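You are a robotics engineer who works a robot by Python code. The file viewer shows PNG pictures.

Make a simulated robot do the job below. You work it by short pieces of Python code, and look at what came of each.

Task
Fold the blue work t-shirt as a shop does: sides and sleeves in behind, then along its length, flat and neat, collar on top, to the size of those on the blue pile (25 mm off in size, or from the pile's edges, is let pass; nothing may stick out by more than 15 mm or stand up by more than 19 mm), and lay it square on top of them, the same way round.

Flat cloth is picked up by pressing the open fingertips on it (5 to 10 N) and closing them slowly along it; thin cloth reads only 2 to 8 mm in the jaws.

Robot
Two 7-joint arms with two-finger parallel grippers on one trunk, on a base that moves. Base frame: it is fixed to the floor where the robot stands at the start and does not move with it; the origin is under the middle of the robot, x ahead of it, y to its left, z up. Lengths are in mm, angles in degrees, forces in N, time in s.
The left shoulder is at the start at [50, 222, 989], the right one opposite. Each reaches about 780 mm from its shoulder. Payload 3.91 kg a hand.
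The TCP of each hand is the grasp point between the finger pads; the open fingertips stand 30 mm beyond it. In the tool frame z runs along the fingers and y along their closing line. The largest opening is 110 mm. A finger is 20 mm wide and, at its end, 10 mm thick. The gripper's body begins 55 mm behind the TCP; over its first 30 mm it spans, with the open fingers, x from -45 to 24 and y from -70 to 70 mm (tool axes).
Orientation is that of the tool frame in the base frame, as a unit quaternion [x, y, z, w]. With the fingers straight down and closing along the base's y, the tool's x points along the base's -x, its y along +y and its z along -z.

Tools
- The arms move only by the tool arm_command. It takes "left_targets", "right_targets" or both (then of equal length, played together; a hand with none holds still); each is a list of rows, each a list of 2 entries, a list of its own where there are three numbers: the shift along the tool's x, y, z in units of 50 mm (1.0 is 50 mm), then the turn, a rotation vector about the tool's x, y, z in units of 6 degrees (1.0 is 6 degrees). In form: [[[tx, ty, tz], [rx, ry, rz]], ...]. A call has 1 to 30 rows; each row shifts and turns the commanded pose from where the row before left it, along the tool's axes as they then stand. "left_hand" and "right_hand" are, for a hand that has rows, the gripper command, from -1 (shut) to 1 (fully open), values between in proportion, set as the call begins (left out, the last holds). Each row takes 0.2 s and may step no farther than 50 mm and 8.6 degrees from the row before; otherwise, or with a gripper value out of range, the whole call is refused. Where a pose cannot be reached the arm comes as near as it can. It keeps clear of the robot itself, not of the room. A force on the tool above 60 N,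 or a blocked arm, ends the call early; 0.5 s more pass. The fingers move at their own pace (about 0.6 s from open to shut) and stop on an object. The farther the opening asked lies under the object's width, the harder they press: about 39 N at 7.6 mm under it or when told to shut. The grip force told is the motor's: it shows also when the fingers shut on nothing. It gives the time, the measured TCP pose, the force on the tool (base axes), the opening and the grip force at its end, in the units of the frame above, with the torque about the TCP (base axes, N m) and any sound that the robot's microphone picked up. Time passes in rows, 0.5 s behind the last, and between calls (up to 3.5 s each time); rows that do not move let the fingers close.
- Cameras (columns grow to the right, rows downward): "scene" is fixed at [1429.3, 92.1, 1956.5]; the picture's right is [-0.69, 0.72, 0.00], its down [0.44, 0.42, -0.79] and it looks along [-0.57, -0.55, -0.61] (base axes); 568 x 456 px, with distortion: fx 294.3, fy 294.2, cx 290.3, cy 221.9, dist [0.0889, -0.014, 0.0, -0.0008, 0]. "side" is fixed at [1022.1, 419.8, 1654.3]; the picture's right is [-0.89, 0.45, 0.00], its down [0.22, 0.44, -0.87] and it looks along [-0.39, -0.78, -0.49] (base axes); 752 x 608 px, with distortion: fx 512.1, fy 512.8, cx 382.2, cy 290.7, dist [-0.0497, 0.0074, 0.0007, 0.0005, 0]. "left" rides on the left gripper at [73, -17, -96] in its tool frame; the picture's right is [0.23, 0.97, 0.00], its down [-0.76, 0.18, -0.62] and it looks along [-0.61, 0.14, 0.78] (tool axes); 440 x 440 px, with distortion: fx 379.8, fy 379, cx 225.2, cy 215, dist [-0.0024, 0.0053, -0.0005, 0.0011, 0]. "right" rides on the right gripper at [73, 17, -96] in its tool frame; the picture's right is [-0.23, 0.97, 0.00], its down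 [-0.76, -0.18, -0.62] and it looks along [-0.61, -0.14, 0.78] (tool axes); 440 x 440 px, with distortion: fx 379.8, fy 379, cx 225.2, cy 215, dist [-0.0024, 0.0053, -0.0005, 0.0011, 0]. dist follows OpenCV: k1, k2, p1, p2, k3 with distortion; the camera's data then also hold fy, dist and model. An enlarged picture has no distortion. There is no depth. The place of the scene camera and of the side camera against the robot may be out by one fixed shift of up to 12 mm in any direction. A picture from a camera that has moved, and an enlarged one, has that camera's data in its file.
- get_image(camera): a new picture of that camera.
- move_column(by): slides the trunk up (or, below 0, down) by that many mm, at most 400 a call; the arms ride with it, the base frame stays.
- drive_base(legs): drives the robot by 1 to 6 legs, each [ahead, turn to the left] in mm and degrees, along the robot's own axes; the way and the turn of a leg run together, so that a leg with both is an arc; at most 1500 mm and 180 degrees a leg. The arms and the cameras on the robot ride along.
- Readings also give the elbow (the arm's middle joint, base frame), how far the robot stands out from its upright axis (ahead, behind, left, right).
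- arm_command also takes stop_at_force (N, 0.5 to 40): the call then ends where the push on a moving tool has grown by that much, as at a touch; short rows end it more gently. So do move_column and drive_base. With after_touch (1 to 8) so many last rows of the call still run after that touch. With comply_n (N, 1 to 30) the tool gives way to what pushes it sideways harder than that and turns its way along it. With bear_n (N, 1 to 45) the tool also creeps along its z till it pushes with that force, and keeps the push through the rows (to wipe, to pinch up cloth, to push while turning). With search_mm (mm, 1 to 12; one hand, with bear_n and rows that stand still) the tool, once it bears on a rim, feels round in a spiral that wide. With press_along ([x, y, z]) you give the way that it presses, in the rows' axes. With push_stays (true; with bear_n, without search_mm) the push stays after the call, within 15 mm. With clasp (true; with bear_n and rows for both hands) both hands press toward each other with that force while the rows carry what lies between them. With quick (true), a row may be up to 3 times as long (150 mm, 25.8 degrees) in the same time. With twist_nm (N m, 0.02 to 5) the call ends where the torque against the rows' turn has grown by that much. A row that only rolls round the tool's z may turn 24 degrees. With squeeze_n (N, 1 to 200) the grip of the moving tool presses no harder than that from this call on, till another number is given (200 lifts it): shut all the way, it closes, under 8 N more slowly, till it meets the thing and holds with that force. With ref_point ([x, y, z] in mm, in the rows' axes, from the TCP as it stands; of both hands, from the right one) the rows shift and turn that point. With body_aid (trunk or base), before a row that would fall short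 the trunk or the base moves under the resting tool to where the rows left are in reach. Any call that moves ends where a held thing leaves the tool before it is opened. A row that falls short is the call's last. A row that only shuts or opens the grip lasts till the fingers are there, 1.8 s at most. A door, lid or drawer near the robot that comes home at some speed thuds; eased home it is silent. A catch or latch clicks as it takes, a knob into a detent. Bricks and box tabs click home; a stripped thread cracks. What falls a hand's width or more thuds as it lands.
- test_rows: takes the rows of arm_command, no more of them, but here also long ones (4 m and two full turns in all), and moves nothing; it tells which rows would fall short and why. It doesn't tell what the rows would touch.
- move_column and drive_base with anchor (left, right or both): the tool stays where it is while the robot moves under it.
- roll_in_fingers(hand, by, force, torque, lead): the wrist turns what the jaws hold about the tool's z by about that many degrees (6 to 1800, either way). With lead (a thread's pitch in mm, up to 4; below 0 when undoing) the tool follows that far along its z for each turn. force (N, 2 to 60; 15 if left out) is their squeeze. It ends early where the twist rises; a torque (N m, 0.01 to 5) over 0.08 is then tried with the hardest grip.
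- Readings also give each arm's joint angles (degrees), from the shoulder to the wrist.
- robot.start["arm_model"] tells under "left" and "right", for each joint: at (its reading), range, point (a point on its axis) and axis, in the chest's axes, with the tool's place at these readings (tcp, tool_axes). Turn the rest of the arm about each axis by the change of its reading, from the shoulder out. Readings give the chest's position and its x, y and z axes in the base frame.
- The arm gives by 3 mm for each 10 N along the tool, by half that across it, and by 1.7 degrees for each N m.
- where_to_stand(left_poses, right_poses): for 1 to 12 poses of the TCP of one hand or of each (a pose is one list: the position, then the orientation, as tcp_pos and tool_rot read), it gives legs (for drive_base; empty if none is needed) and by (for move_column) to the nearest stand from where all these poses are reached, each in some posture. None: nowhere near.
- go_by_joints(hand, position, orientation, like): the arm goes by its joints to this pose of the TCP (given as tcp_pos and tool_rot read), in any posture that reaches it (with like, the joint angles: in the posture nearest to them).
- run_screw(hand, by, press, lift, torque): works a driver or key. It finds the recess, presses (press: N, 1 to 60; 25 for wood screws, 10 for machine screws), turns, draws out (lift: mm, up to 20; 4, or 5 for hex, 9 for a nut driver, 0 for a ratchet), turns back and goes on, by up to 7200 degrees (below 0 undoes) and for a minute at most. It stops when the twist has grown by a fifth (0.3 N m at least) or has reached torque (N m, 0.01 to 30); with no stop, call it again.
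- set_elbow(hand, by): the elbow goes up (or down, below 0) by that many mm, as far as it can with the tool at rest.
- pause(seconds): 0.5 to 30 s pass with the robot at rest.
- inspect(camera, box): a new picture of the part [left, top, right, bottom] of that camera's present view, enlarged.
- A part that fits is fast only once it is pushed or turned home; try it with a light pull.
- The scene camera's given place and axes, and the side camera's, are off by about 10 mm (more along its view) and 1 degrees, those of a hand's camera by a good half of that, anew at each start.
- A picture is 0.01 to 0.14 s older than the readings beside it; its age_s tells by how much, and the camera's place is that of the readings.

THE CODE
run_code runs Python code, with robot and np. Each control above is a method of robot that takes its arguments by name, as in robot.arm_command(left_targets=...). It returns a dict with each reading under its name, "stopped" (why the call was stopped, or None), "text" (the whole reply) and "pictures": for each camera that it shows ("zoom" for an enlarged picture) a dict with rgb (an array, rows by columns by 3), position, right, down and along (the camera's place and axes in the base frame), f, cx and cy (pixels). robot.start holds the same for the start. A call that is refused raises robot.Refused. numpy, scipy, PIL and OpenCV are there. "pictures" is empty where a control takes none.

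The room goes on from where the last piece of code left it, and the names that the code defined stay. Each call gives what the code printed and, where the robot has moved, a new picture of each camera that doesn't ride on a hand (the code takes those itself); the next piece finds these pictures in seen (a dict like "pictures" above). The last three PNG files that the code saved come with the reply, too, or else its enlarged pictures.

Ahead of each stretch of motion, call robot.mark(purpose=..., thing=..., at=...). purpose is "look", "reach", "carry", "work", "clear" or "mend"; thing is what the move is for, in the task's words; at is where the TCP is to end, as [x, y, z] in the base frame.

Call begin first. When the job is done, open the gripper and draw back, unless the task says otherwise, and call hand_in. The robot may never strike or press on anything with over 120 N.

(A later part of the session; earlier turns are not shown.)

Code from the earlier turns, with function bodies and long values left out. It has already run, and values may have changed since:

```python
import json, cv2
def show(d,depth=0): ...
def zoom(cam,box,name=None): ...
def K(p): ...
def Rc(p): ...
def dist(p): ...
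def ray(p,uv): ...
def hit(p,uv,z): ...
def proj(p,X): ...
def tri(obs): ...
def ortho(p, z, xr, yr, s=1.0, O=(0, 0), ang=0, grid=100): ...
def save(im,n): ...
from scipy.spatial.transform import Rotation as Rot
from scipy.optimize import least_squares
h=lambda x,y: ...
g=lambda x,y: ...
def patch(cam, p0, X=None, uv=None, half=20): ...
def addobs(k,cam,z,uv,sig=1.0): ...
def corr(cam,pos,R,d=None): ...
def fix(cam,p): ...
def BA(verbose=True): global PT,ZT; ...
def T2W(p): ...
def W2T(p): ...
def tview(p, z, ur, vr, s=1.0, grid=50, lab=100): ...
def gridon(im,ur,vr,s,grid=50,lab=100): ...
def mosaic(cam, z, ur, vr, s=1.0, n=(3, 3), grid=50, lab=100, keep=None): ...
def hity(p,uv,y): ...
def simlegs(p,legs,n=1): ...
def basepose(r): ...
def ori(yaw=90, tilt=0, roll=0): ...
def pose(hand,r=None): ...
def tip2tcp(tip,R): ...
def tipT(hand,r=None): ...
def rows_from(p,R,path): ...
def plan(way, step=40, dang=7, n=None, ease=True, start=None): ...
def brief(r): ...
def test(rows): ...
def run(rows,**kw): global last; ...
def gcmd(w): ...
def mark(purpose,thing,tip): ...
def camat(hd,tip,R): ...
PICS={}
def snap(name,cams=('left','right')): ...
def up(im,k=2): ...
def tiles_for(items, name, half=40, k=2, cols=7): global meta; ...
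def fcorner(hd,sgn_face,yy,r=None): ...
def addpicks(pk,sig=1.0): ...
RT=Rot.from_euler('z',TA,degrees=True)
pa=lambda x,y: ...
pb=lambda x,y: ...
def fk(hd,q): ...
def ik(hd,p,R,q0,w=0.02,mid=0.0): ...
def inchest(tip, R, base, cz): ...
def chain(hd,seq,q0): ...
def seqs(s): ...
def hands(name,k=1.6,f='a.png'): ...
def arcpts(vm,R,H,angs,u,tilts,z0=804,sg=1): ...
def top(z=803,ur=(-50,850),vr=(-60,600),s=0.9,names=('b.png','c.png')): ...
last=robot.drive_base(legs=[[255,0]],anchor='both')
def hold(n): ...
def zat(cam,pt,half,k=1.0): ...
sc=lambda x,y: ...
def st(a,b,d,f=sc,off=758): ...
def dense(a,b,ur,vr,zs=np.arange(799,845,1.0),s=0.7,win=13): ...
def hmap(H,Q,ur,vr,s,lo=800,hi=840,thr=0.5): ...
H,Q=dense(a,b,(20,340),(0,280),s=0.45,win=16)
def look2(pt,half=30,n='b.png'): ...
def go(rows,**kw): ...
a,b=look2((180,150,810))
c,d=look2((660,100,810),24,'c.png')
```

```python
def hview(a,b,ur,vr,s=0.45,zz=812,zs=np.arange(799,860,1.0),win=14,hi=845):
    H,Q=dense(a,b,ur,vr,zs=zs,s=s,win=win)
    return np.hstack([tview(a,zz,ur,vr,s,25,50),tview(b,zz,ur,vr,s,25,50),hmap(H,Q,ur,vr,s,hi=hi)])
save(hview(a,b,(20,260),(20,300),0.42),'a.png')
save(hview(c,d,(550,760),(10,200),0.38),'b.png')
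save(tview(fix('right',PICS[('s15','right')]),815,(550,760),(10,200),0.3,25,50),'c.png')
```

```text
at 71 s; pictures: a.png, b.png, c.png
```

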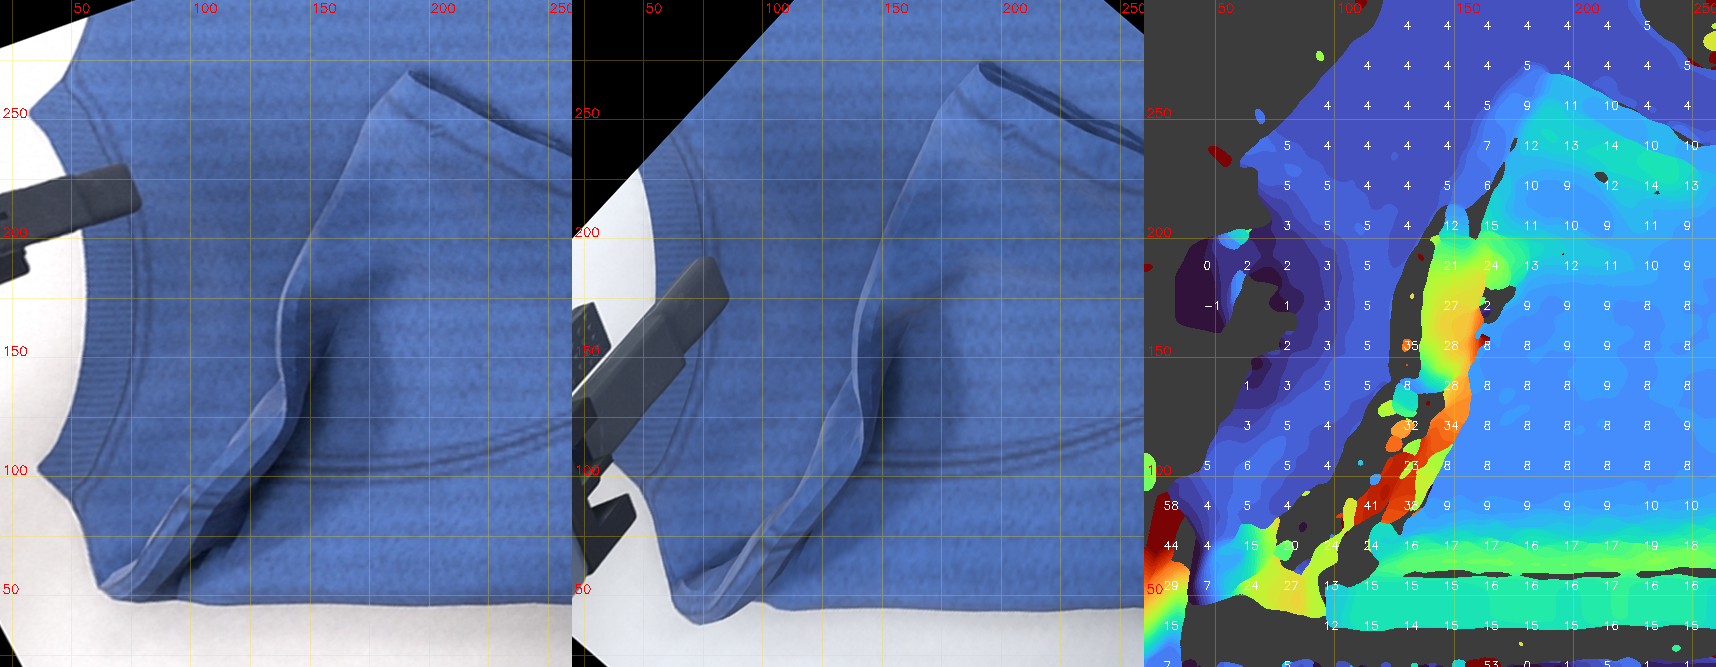

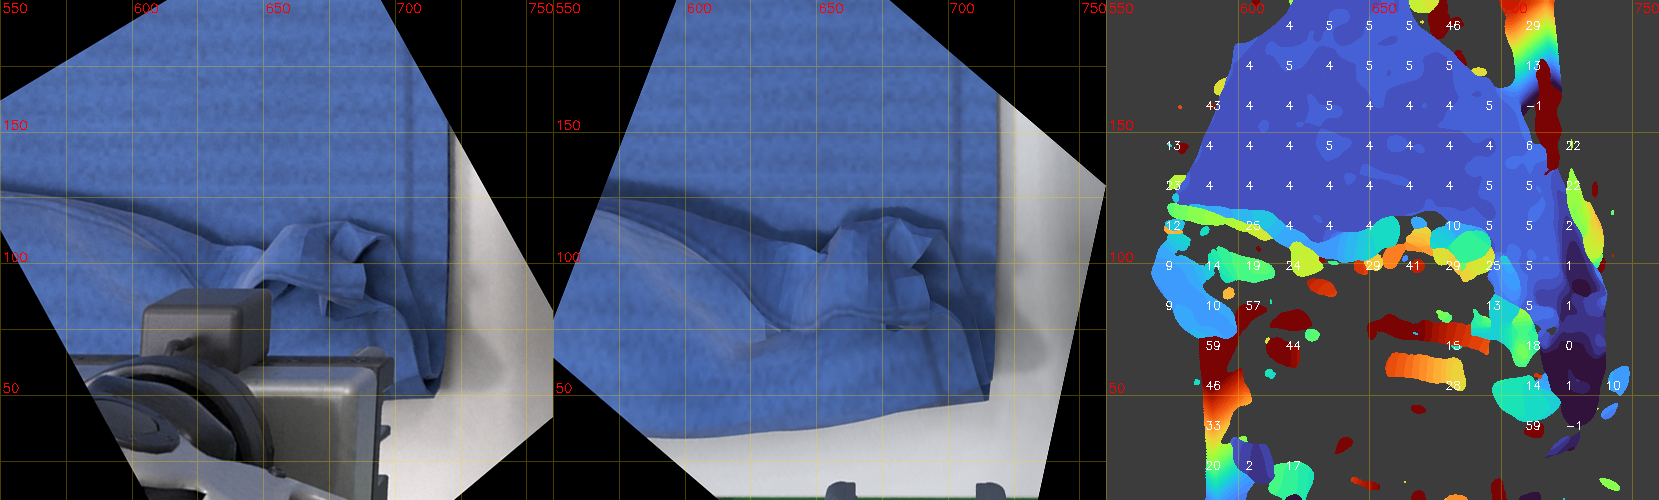

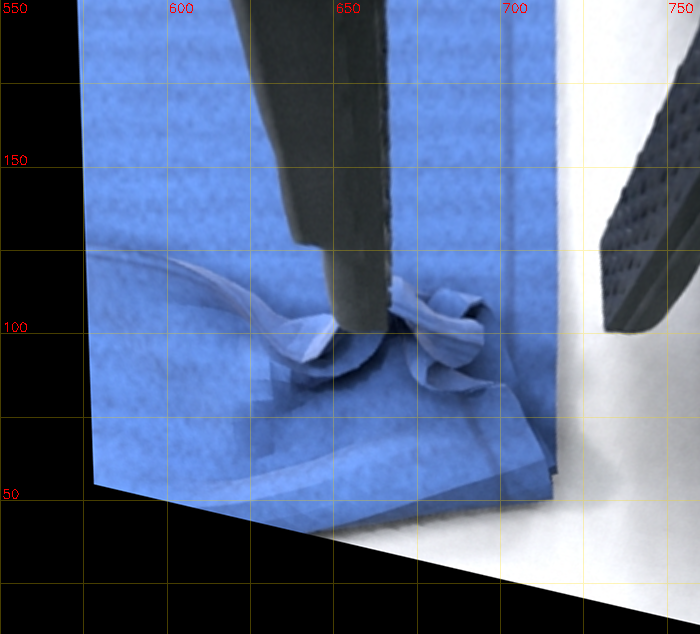

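```python
mark('mend','blue work t-shirt (smooth shoulder and hem corner)',(70,135,814))
L=ori(108,-14); R_=ori(85,-20)
go(plan({'left':[((170,160,880),ori(110,-8)),((203,108,850),L),((200,105,815),L)],'right':[((675,70,875),ori(88,-16)),((662,62,845),R_),((660,63,818),R_)]},step=22),right_hand=gcmd(24))
go(plan({'left':[((170,108,814),L),((110,122,814),L),((72,135,815),L),((55,150,845),ori(105,-10))],'right':[((668,85,815),R_),((685,130,815),R_),((698,170,816),R_),((700,200,850),ori(88,-12))]},step=12))
snap('s16'); hands('s16')
a,b=look2((180,150,810)); c,d=look2((660,100,810),24,'c.png')
```

```text
11 rows: every row is in reach
t 73.5 stopped None base [ 430.3 -137.    90.2] chest z 986.8
left tip [199.3 104.4 814.4] z-axis [ 0.07 -0.23 -0.97] y-axis [-0.95 -0.31  0.  ] F [ 0.7 -0.3  2.3] w 39.7 gf 0.1 q [128.9, 69.0, -122.2, 137.5, -63.7, 86.1, -99.5] elb [ -65.   12. 1056.]
right tip [660.1  62.1 818. ] z-axis [-0.02 -0.34 -0.94] y-axis [-1.    0.09 -0.01] F [ 0.2 -0.1 -0.2] w 24.1 gf 0.2 q [119.4, 71.3, -111.2, 142.2, -60.1, 92.8, -105.8] elb [ 927.   16. 1036.]
["left joints allow a turn about the tool's z of: [70.0, -270.0]", "right joints allow a turn about the tool's z of: [280.0, -70.0]"]
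18 rows: every row is in reach
t 77.6 stopped None base [ 430.3 -137.    90.2] chest z 988.2
left tip [ 55.4 150.2 845.5] z-axis [ 0.04 -0.16 -0.99] y-axis [-0.97 -0.26  0.  ] F [-1.2 -3.  -3.3] w 39.7 gf 0.1 q [130.6, 87.4, -116.3, 119.8, -73.7, 108.1, -130.5] elb [ -90.  -61. 1002.]
right tip [699.6 200.7 850.3] z-axis [-0.01 -0.21 -0.98] y-axis [-1.    0.03  0.01] F [ 0.5  1.  -0.1] w 24.1 gf 0.0 q [119.6, 63.6, -109.9, 115.2, -65.6, 98.2, -127.7] elb [ 910.   46. 1056.]
["left joints allow a turn about the tool's z of: [40.0, -300.0]", "right joints allow a turn about the tool's z of: [310.0, -40.0]"]
at 78 s; pictures: scene, side, a.png, b.png, c.png
```

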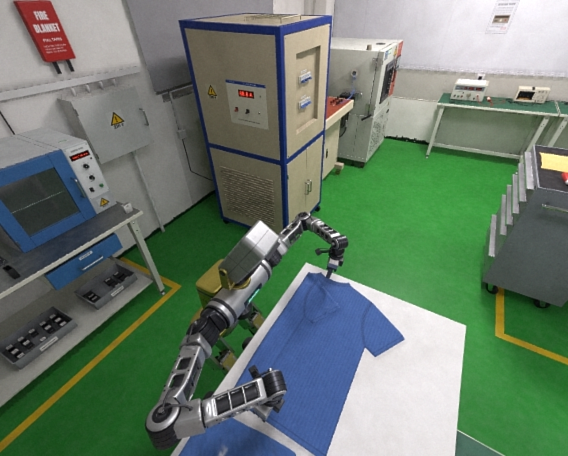

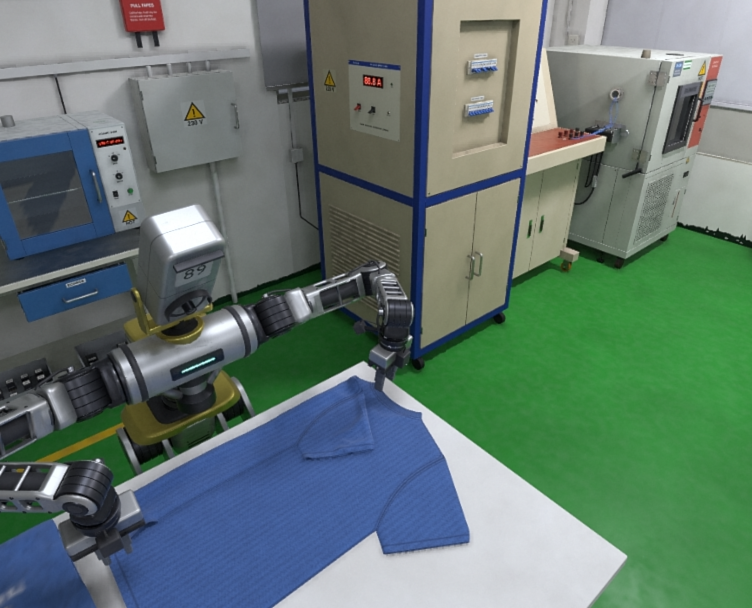

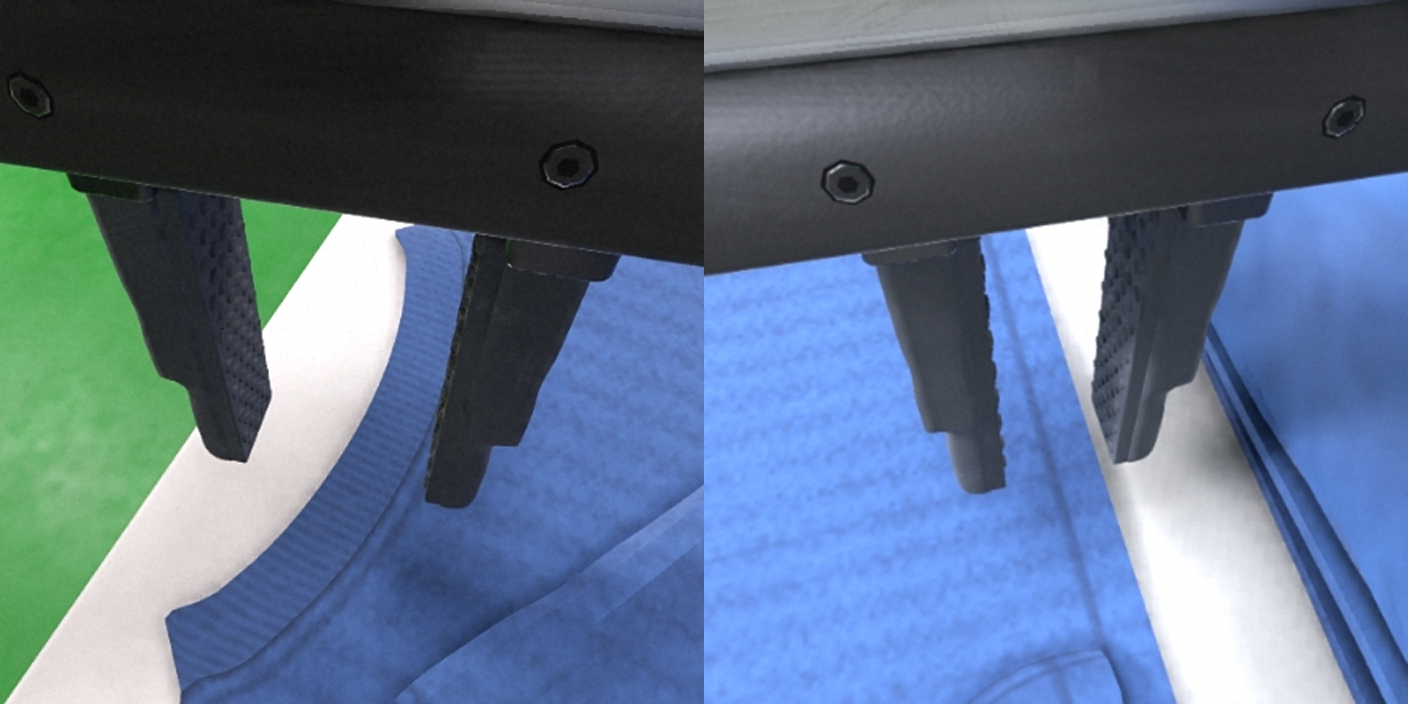

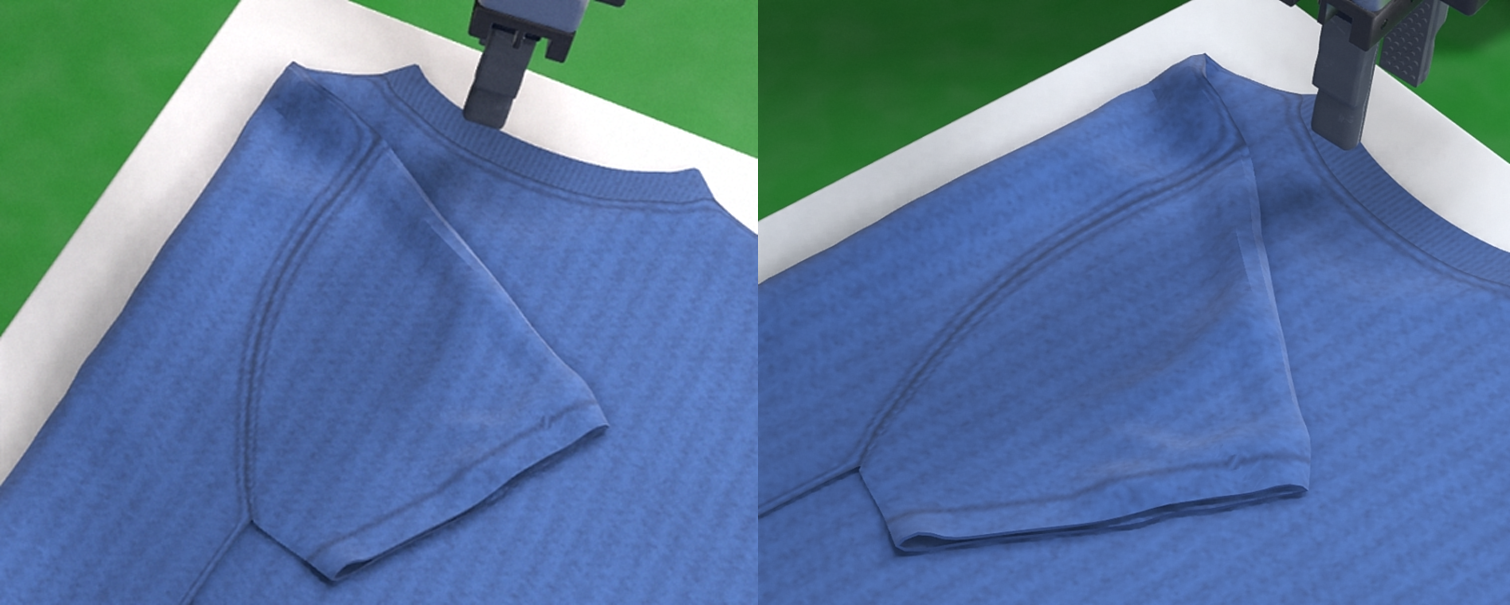

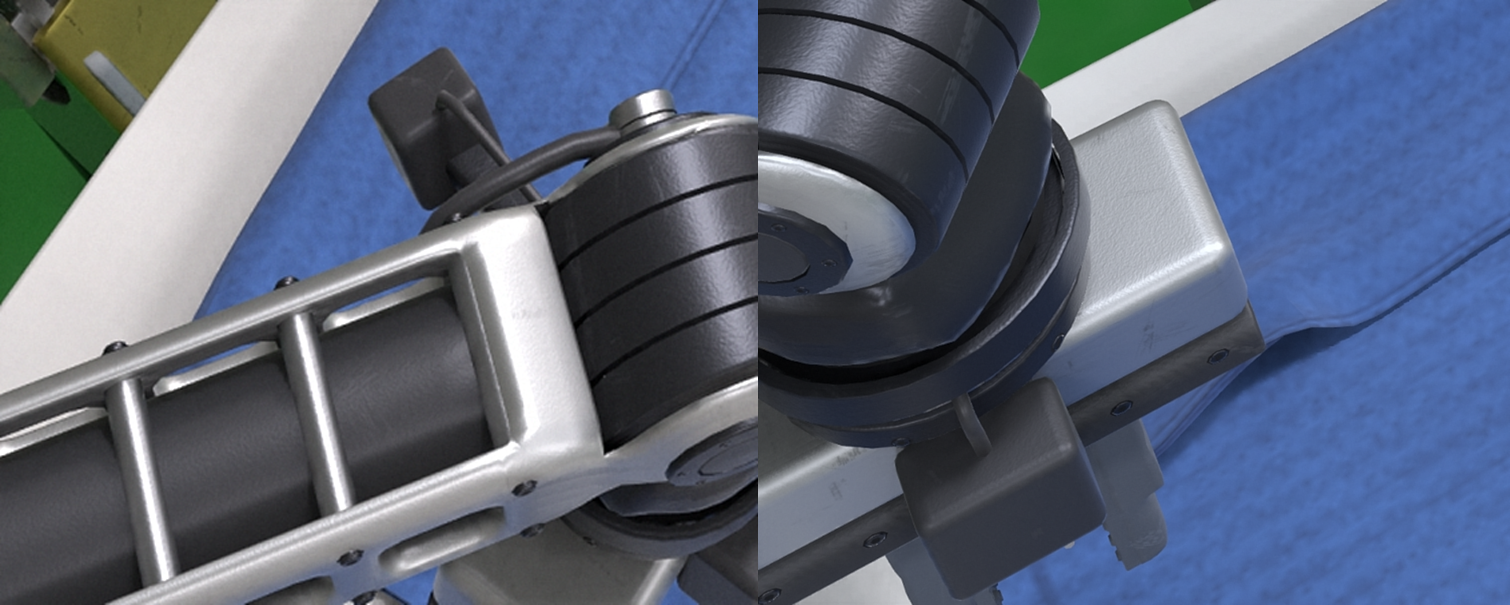

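```python
top(809)
save(tview(fix('right',PICS[('s16','right')]),809,(600,780),(120,300),0.3,25,50),'a.png')
```

```text
at 78 s; pictures: b.png, c.png, a.png
```

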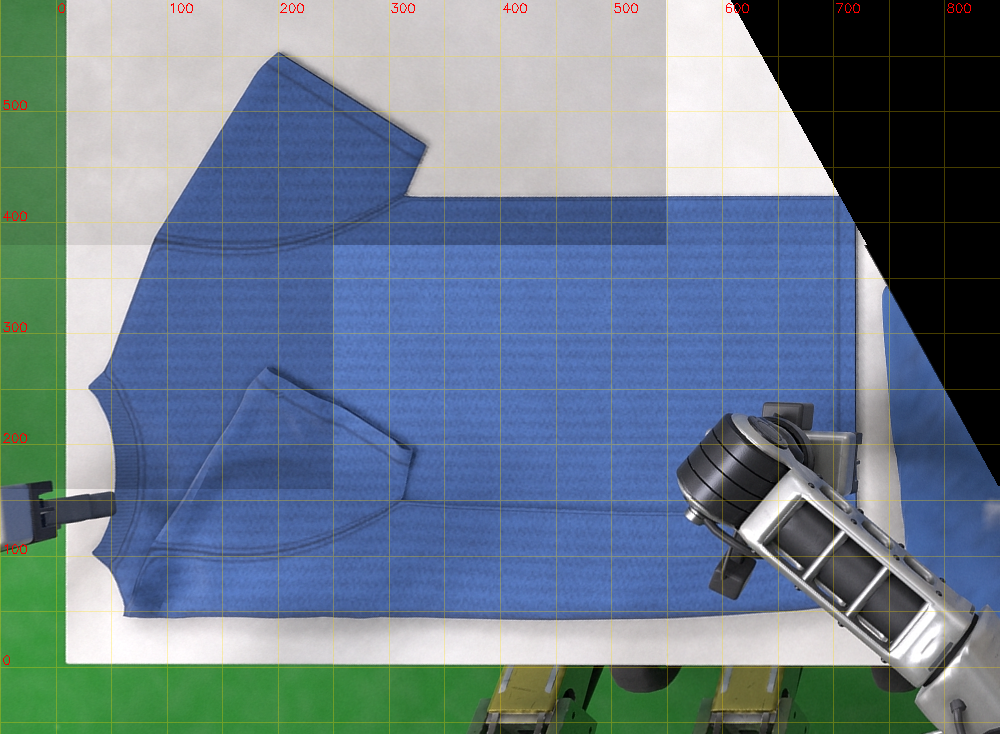

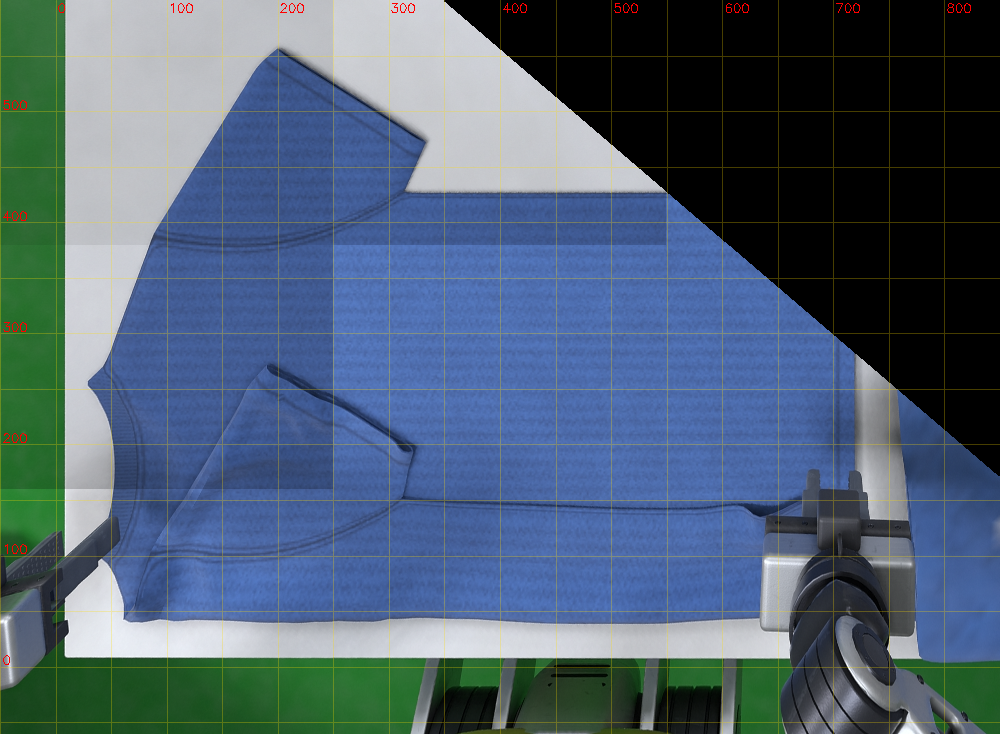

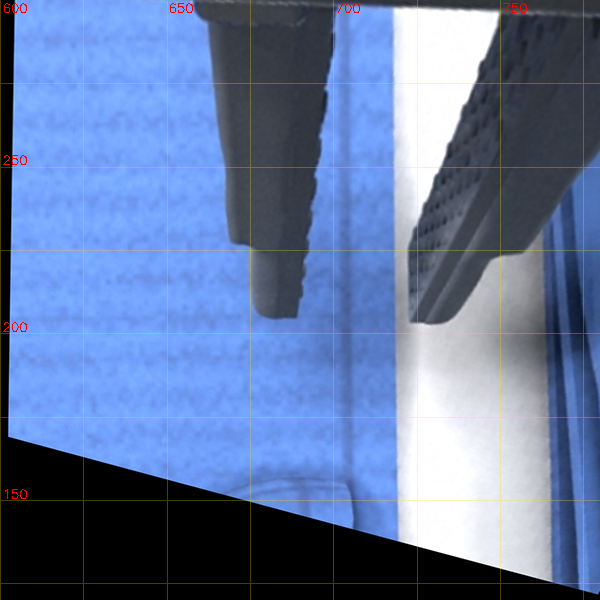

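```python
def o2(yaw,lean=0,ld=90):
    # upright tool with heading yaw, then fingers leaned toward the direction ld
    ax=np.array([np.sin(np.radians(ld)),-np.cos(np.radians(ld)),0])
    return RT*Rot.from_rotvec(ax*np.radians(lean))*RT.inv()*ori(yaw)
print(np.round((RT.inv()*o2(180,30)).apply([0,0,1]),2))
for cz in (988,1028):
  for hd,yaw,u,P in(('left',180,197,[(518,0),(420,80),(322,172),(255,120),(143,12),(70,12)]),('right',0,707,[(394,0),(350,28),(320,54),(300,42),(267,12),(200,12)])):
    Bn=(430,-95,90);Bf=(430,-300,90); t=[0,5,12,22,45,25]
    s=[(f'p{i}',(u,P[i][0],803+P[i][1]),o2(yaw,t[i]),B,cz) for i,B in((0,Bn),(1,Bn),(2,Bn),(3,Bn),(3,Bf),(4,Bf),(5,Bf))]
    print(cz,hd); chain(hd,s,np.array(last[hd+'_joint angles'])+[0,0,0,0,0,0,80])
za=fix('scene',zoom('scene',[200,290,270,360],'b.png')); zb=fix('side',zoom('side',[130,360,260,470],'c.png'))
```

```text
[ 0.    0.5  -0.87]
988 left
  p0         [  99   20 -106   40  -75   88  -72] 0.0 0.0 elbow [ 334  306 1026]
  p1         [ 116   42 -107   85  -74   88  -50] 0.0 0.0 elbow [ 265  405 1085]
  p2         [ 136   53 -108  107  -68   94  -38] 0.0 0.0 elbow [ 190  448 1125]
  p3         [ 133   68 -102  136  -79   90  -23] 0.0 0.0 elbow [ 148  490 1075]
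  p3         [ 117   44 -102   89  -87   81  -46] 0.0 0.0 elbow [ 254  417 1085]
  p4         [  95   70 -100  140 -137   73  -11] 0.0 0.0 elbow [170 495 995]
  p5         [ 102   71  -96  142 -107   82  -18] 0.0 0.0 elbow [ 162  498 1010]
988 right
  p0         [ 106   50 -107   90  -80   86  -52] 0.0 0.0 elbow [ 250 -438 1041]
  p1         [ 111   59 -105  106  -82   87  -45] 0.0 0.0 elbow [ 209 -468 1045]
  p2         [ 116   67 -103  118  -85   87  -39] 0.0 0.0 elbow [ 174 -488 1044]
  p3         [111  75 -99 132 -97  83 -33] 0.0 0.0 elbow [ 138 -505 1019]
  p3         [101  46 -96  80 -95  75 -55] 0.0 0.0 elbow [ 268 -421 1030]
  p4         [  91   63  -95  111 -129   59  -30] 0.0 0.0 elbow [ 204 -477  990]
  p5         [  96   63  -93  112 -105   75  -39] 0.0 0.0 elbow [ 201 -479 1004]
1028 left
  p0         [  94   20 -104   41  -78   85  -71] 0.0 0.0 elbow [ 335  308 1045]
  p1         [ 109   43 -105   87  -79   86  -48] 0.0 0.0 elbow [ 269  412 1099]
  p2         [ 130   56 -106  112  -73   91  -35] 0.0 0.0 elbow [ 195  457 1142]
  p3         [ 126   70 -102  140  -86   87  -21] 0.0 0.0 elbow [ 151  495 1095]
  p3         [ 111   46 -101   92  -91   79  -44] 0.0 0.0 elbow [ 257  424 1102]
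  p4         [  85   69  -99  139 -147   70   -9] 0.0 0.0 elbow [ 172  494 1014]
  p5         [  91   71  -95  142 -117   80  -16] 0.0 0.0 elbow [ 164  498 1028]
1028 right
  p0         [ 100   50 -105   90  -83   82  -52] 0.0 0.0 elbow [ 253 -439 1059]
  p1         [ 103   60 -102  107  -88   84  -44] 0.0 0.0 elbow [ 212 -470 1062]
  p2         [ 107   68 -100  120  -91   84  -38] 0.0 0.0 elbow [ 175 -491 1062]
  p3         [ 101   76  -97  133 -104   79  -32] 0.0 0.0 elbow [ 138 -507 1043]
  p3         [  95   46  -94   81 -100   72  -54] 0.0 0.0 elbow [ 269 -424 1046]
  p4         [  84   62  -94  110 -135   56  -27] 0.0 0.0 elbow [ 206 -476 1010]
  p5         [  89   63  -91  112 -111   72  -38] 0.0 0.0 elbow [ 201 -479 1025]
at 78 s; pictures: b.png, c.png
```

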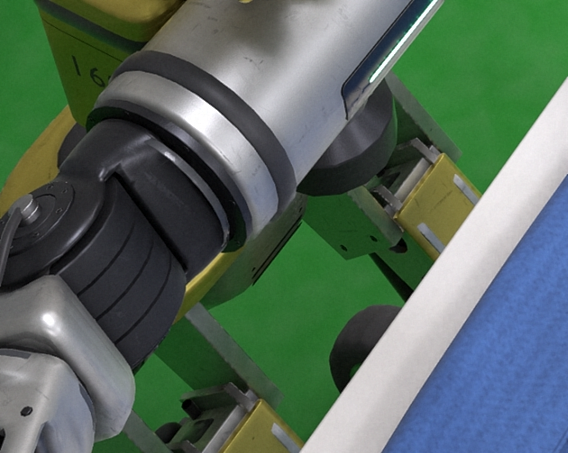

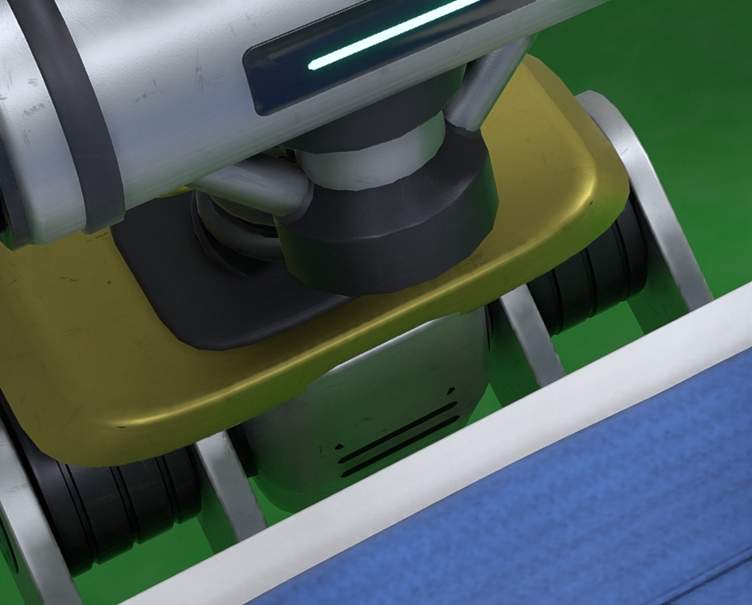

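```python
def hitu(p,uv,u):
    o=W2T(np.array(p['position'],float)); d=RT.inv().apply(ray(p,uv)); return o+d*((u-o[0])/d[:,0])[:,None]
# bottom rim of the waist disc: fit a level circle on the robot's middle plane to both views
rimS=[(290,272),(320,290),(365,295),(410,287),(455,266),(490,230)]; rimC=[(310,194),(340,194),(368,183),(388,163),(397,135)]
def res(x):
    r=[]
    for p,pts_ in((zb,rimS),(za,rimC)):
        P=W2T(hit(p,pts_,x[2])); r+=list(np.hypot(P[:,0]-x[0],P[:,1]-x[1])-x[3])
    return r
s=least_squares(res,[430,-90,830,50]); print(np.round(s.x,1),np.round(s.fun,1))
print('pelvis front',np.round(hitu(zb,[(385,330),(395,335)],430)))
```

```text
[ 429.6 -100.7  835.1   44.9] [ 0.8  0.1 -0.2  0.   0.2  0.1 -1.  -0.2  0.5  0.2 -0.5]
pelvis front [[ 430. -154.  734.]
 [ 430. -138.  742.]]
at 78 s; pictures: none, as the robot has not moved
```

```python
mark('reach','blue work t-shirt (far sleeve and hem corner)',(200,516,802))
last=robot.drive_base(legs=[[42,0]]); brief(last)
go(plan({'left':[((140,370,875),o2(145)),((198,508,850),o2(178)),((200,516,812),o2(180))],'right':[((703,320,870),o2(42)),((706,388,848),o2(2)),((706,394,812),o2(0))]},step=35,dang=7),left_hand=gcmd(34),right_hand=gcmd(34))
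snap('s17'); hands('s17')
save(np.hstack([tview(fix('left',PICS[('s17','left')]),804,(130,290),(440,600),0.25,10,50),tview(fix('right',PICS[('s17','right')]),804,(620,780),(320,480),0.25,10,50)]),'b.png')
c,d=look2((660,120,810),24,'c.png')
```

```text
t 80.6 stopped stopped in leg 1: the robot was blocked (the scanner: something stands in the base's way); the commanded pose is now the measured one base [ 430.8 -109.8   90.1] chest z 988.2
left tip [ 55.3 180.7 845.2] z-axis [ 0.04 -0.17 -0.99] y-axis [-0.97 -0.26 -0.  ] F [-2.5 -2.9 -0.8] w 39.7 gf 0.1 q [130.6, 87.4, -116.3, 119.8, -73.7, 108.0, -130.5] elb [ -90.  -31. 1002.]
right tip [699.7 231.  849.8] z-axis [-0.01 -0.21 -0.98] y-axis [-1.    0.03  0.01] F [ 0.2  0.5 -0.2] w 24.1 gf 0.1 q [119.5, 63.6, -110.0, 115.2, -65.7, 98.2, -127.7] elb [ 910.   77. 1056.]
['stops so far: 1', "stopped in leg 1: the robot was blocked (the scanner: something stands in the base's way); the commanded pose is now the measured one"]
16 rows: every row is in reach
t 84.3 stopped None base [ 430.8 -109.8   90.1] chest z 987.3
left tip [199.8 515.4 811.6] z-axis [-0.   -0.01 -1.  ] y-axis [-0.   -1.    0.01] F [-2.2  0.3  2. ] w 33.6 gf 0.1 q [100.4, 13.1, -115.7, 28.3, -64.7, 88.6, -77.9] elb [ 156.  231. 1032.]
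right tip [706.5 394.1 812. ] z-axis [ 0. -0. -1.] y-axis [-0.  1. -0.] F [-0.6  0.  -0.8] w 34.2 gf 0.0 q [113.3, 46.0, -116.8, 85.4, -73.2, 82.3, -55.5] elb [ 852.  148. 1066.]
["left joints allow a turn about the tool's z of: [90.0, -250.0]", "right joints allow a turn about the tool's z of: [230.0, -110.0]", 'stops so far: 1']
at 84 s; pictures: scene, side, a.png, b.png, c.png
```

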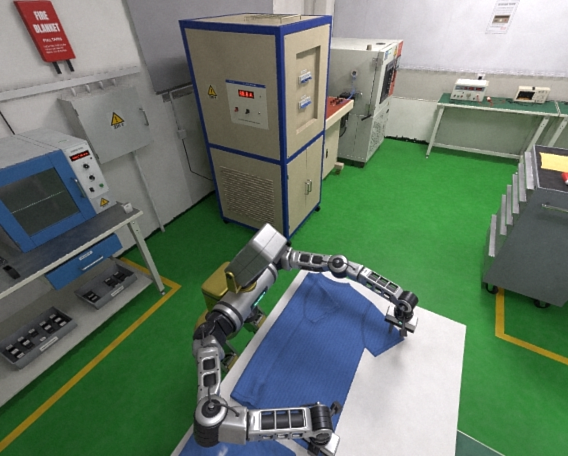

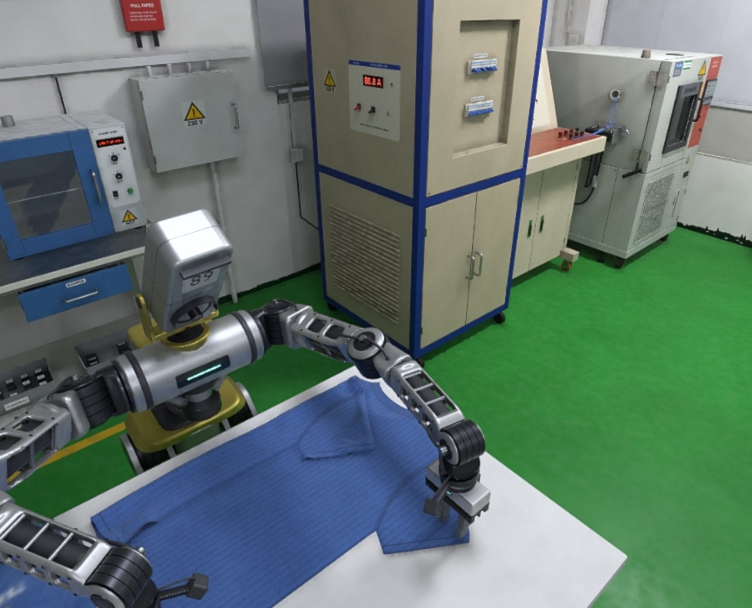

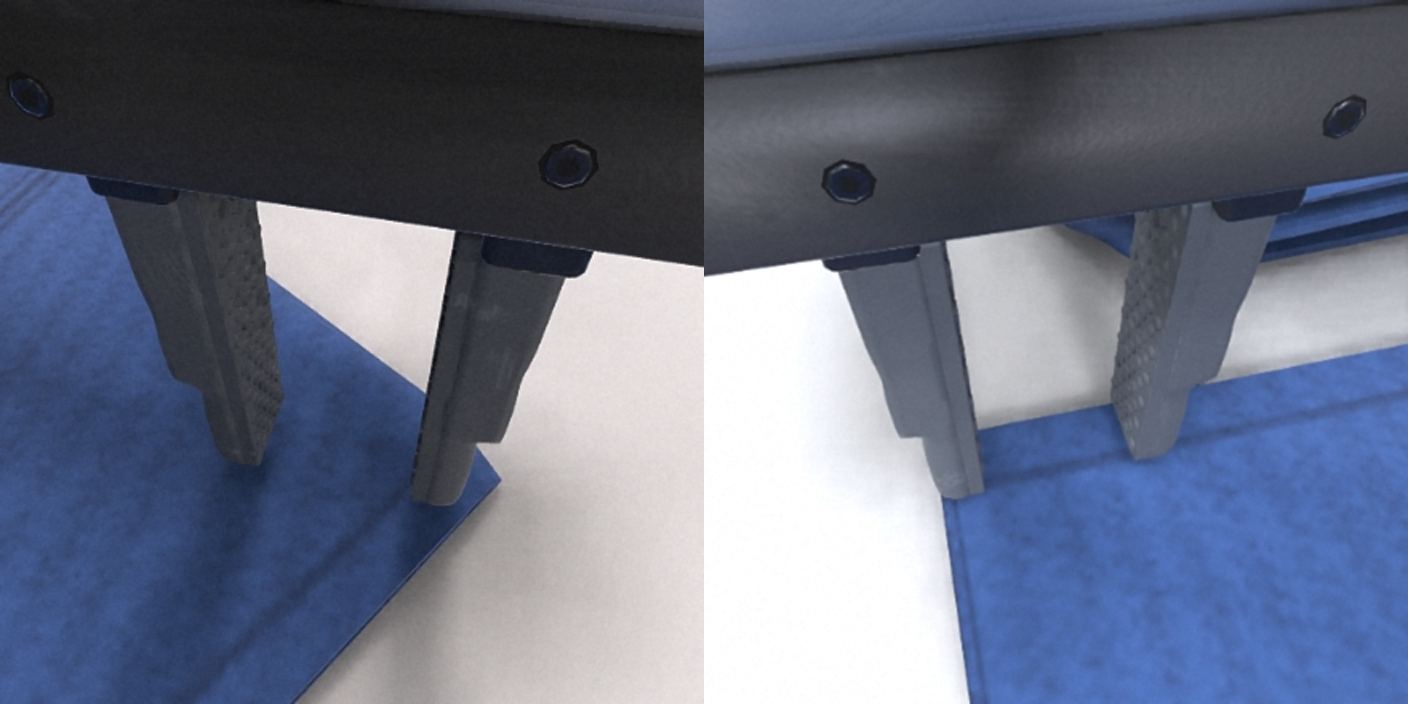

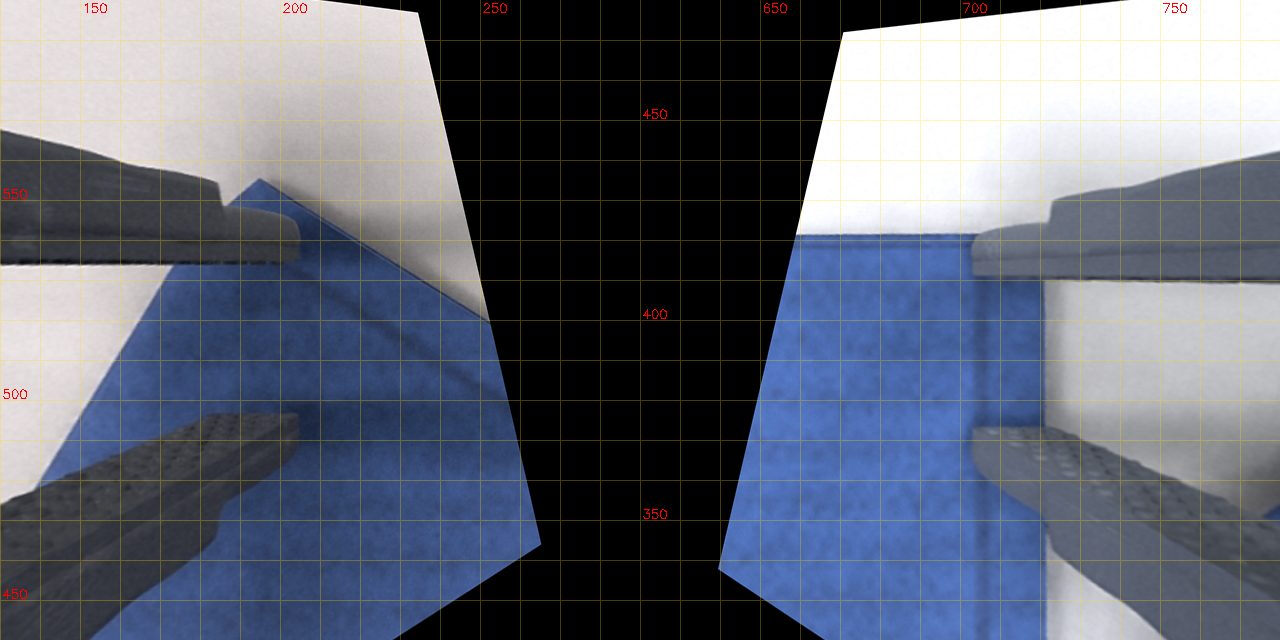

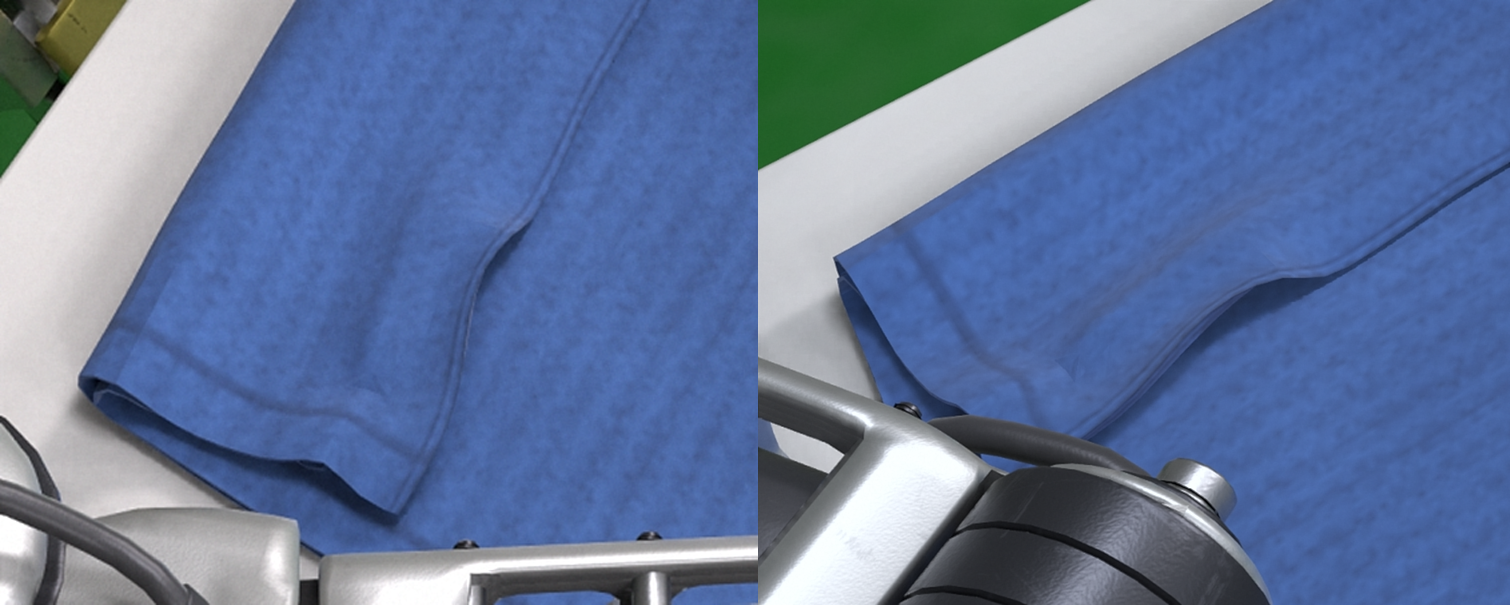

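```python
mark('work','blue work t-shirt (pinch up far side)',(200,501,802))
run({'left':hold(6),'right':hold(6)},bear_n=7)
dy=[2.8,1.9,1.8,1.7,1.7,1.7,1.6,1.3]
run({'left':[[[0,d/50,0],[0,0,0]] for d in dy],'right':[[[0,-d/50,0],[0,0,0]] for d in dy]},bear_n=7,squeeze_n=7.5,left_hand=-1,right_hand=-1)
run({'left':hold(2),'right':hold(2)},squeeze_n=25,left_hand=-1,right_hand=-1)
snap('s18'); hands('s18')
save(mosaic('side',804,(-50,850),(-60,600),0.9),'b.png')
```

```text
t 85.8 stopped None base [ 430.8 -109.8   90.1] chest z 987.3
left tip [199.6 515.1 804.2] z-axis [-0. -0. -1.] y-axis [-0. -1.  0.] F [-1.6 -0.6  0.9] w 33.6 gf 0.0 q [99.8, 13.5, -115.7, 29.3, -64.9, 87.6, -77.4] elb [ 154.  232. 1029.]
right tip [706.  394.1 802.1] z-axis [ 0. -0. -1.] y-axis [-0.  1. -0.] F [-0.1  0.2  7.2] w 34.2 gf 0.1 q [112.2, 46.0, -117.0, 85.6, -73.9, 81.2, -55.3] elb [ 853.  150. 1062.]
["left joints allow a turn about the tool's z of: [90.0, -250.0]", "right joints allow a turn about the tool's z of: [230.0, -110.0]", 'stops so far: 1']
t 87.9 stopped None base [ 430.8 -109.8   90.1] chest z 987.3
left tip [200.  501.7 801.7] z-axis [ 0.  0. -1.] y-axis [-0. -1. -0.] F [0.3 0.2 5.2] w 1.7 gf 39.1 q [102.3, 19.0, -116.1, 41.5, -65.8, 84.5, -71.5] elb [ 126.  223. 1040.]
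right tip [705.7 380.  802.2] z-axis [ 0.    0.01 -1.  ] y-axis [-0.    1.    0.01] F [-0.1  1.3  6.6] w 5.5 gf 6.6 q [113.2, 48.7, -117.1, 90.4, -75.1, 80.6, -53.0] elb [ 863.  140. 1062.]
["left joints allow a turn about the tool's z of: [100.0, -250.0]", "right joints allow a turn about the tool's z of: [230.0, -120.0]", 'stops so far: 1']
t 88.9 stopped None base [ 430.8 -109.8   90.1] chest z 987.3
left tip [200.1 501.7 801.7] z-axis [ 0.  0. -1.] y-axis [-0. -1. -0.] F [-0.8 -0.6  5.3] w 2.0 gf 24.0 q [102.2, 18.8, -116.1, 41.2, -65.7, 84.7, -71.7] elb [ 127.  223. 1039.]
right tip [705.6 379.8 802.1] z-axis [-0.  0. -1.] y-axis [-0.  1.  0.] F [0.9 0.3 7.1] w 4.3 gf 24.9 q [113.0, 48.4, -117.0, 89.8, -74.6, 81.0, -53.3] elb [ 862.  141. 1061.]
["left joints allow a turn about the tool's z of: [100.0, -250.0]", "right joints allow a turn about the tool's z of: [230.0, -120.0]", 'stops so far: 1']
at 89 s; pictures: scene, side, a.png, b.png
```

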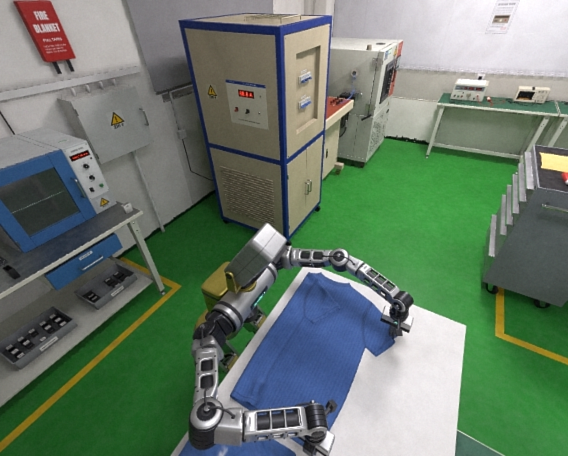

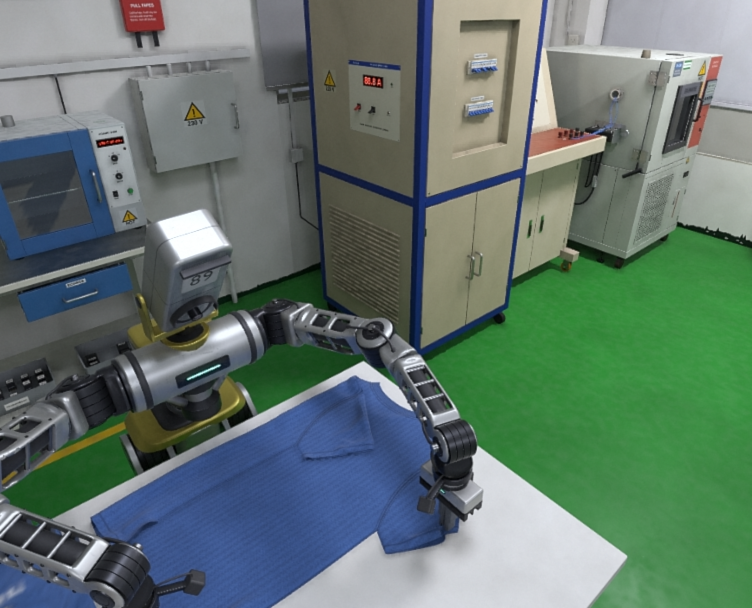

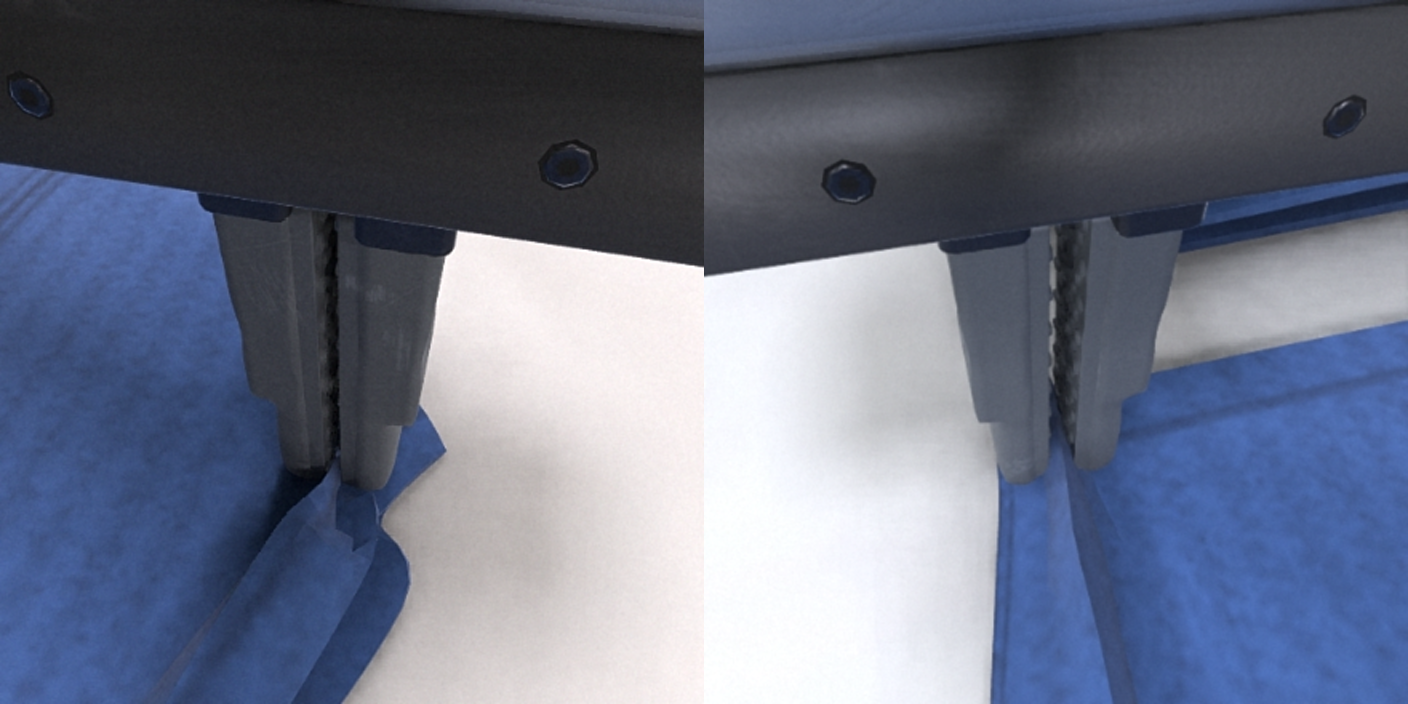

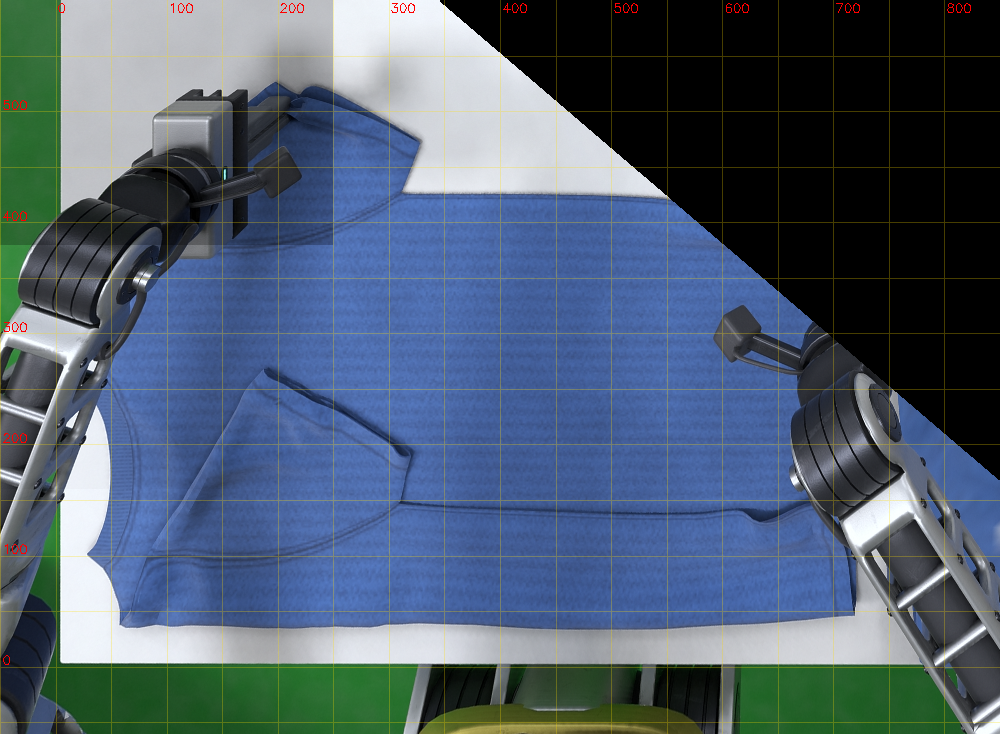

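```python
mark('work','blue work t-shirt (fold far side in)',(200,250,913))
Lp=[(470,828,0),(410,888,-4),(350,948,0),(318,970,8),(285,948,16),(250,913,24)]
Rp=[(371,811,0),(353,828,0),(334,848,2),(319,857,8),(307,850,16),(296,841,24)]
go(plan({'left':[((200,v,z),o2(180,t)) for v,z,t in Lp],'right':[((706,v,z),o2(0,t)) for v,z,t in Rp]},step=20))
snap('s19'); hands('s19'); top(809)
```

```text
20 rows: every row is in reach
t 93.3 stopped None base [ 430.8 -109.8   90.1] chest z 988.1
left tip [200.6 250.  909.7] z-axis [-0.    0.4  -0.91] y-axis [-0.   -0.91 -0.4 ] F [ 1.5 -0.3 -0.2] w 2.0 gf 24.3 q [140.9, 65.8, -113.8, 136.9, -81.8, 83.0, -21.9] elb [ -57.   33. 1091.]
right tip [706.3 295.9 838. ] z-axis [ 0.    0.4  -0.92] y-axis [0.   0.92 0.4 ] F [ 0.7  1.2 -0.8] w 4.1 gf 25.0 q [124.4, 74.3, -115.6, 131.9, -98.3, 77.0, -31.7] elb [ 933.   30. 1036.]
["left joints allow a turn about the tool's z of: [150.0, -190.0]", "right joints allow a turn about the tool's z of: [200.0, -140.0]", 'stops so far: 1']
at 94 s; pictures: scene, side, a.png, b.png, c.png
```

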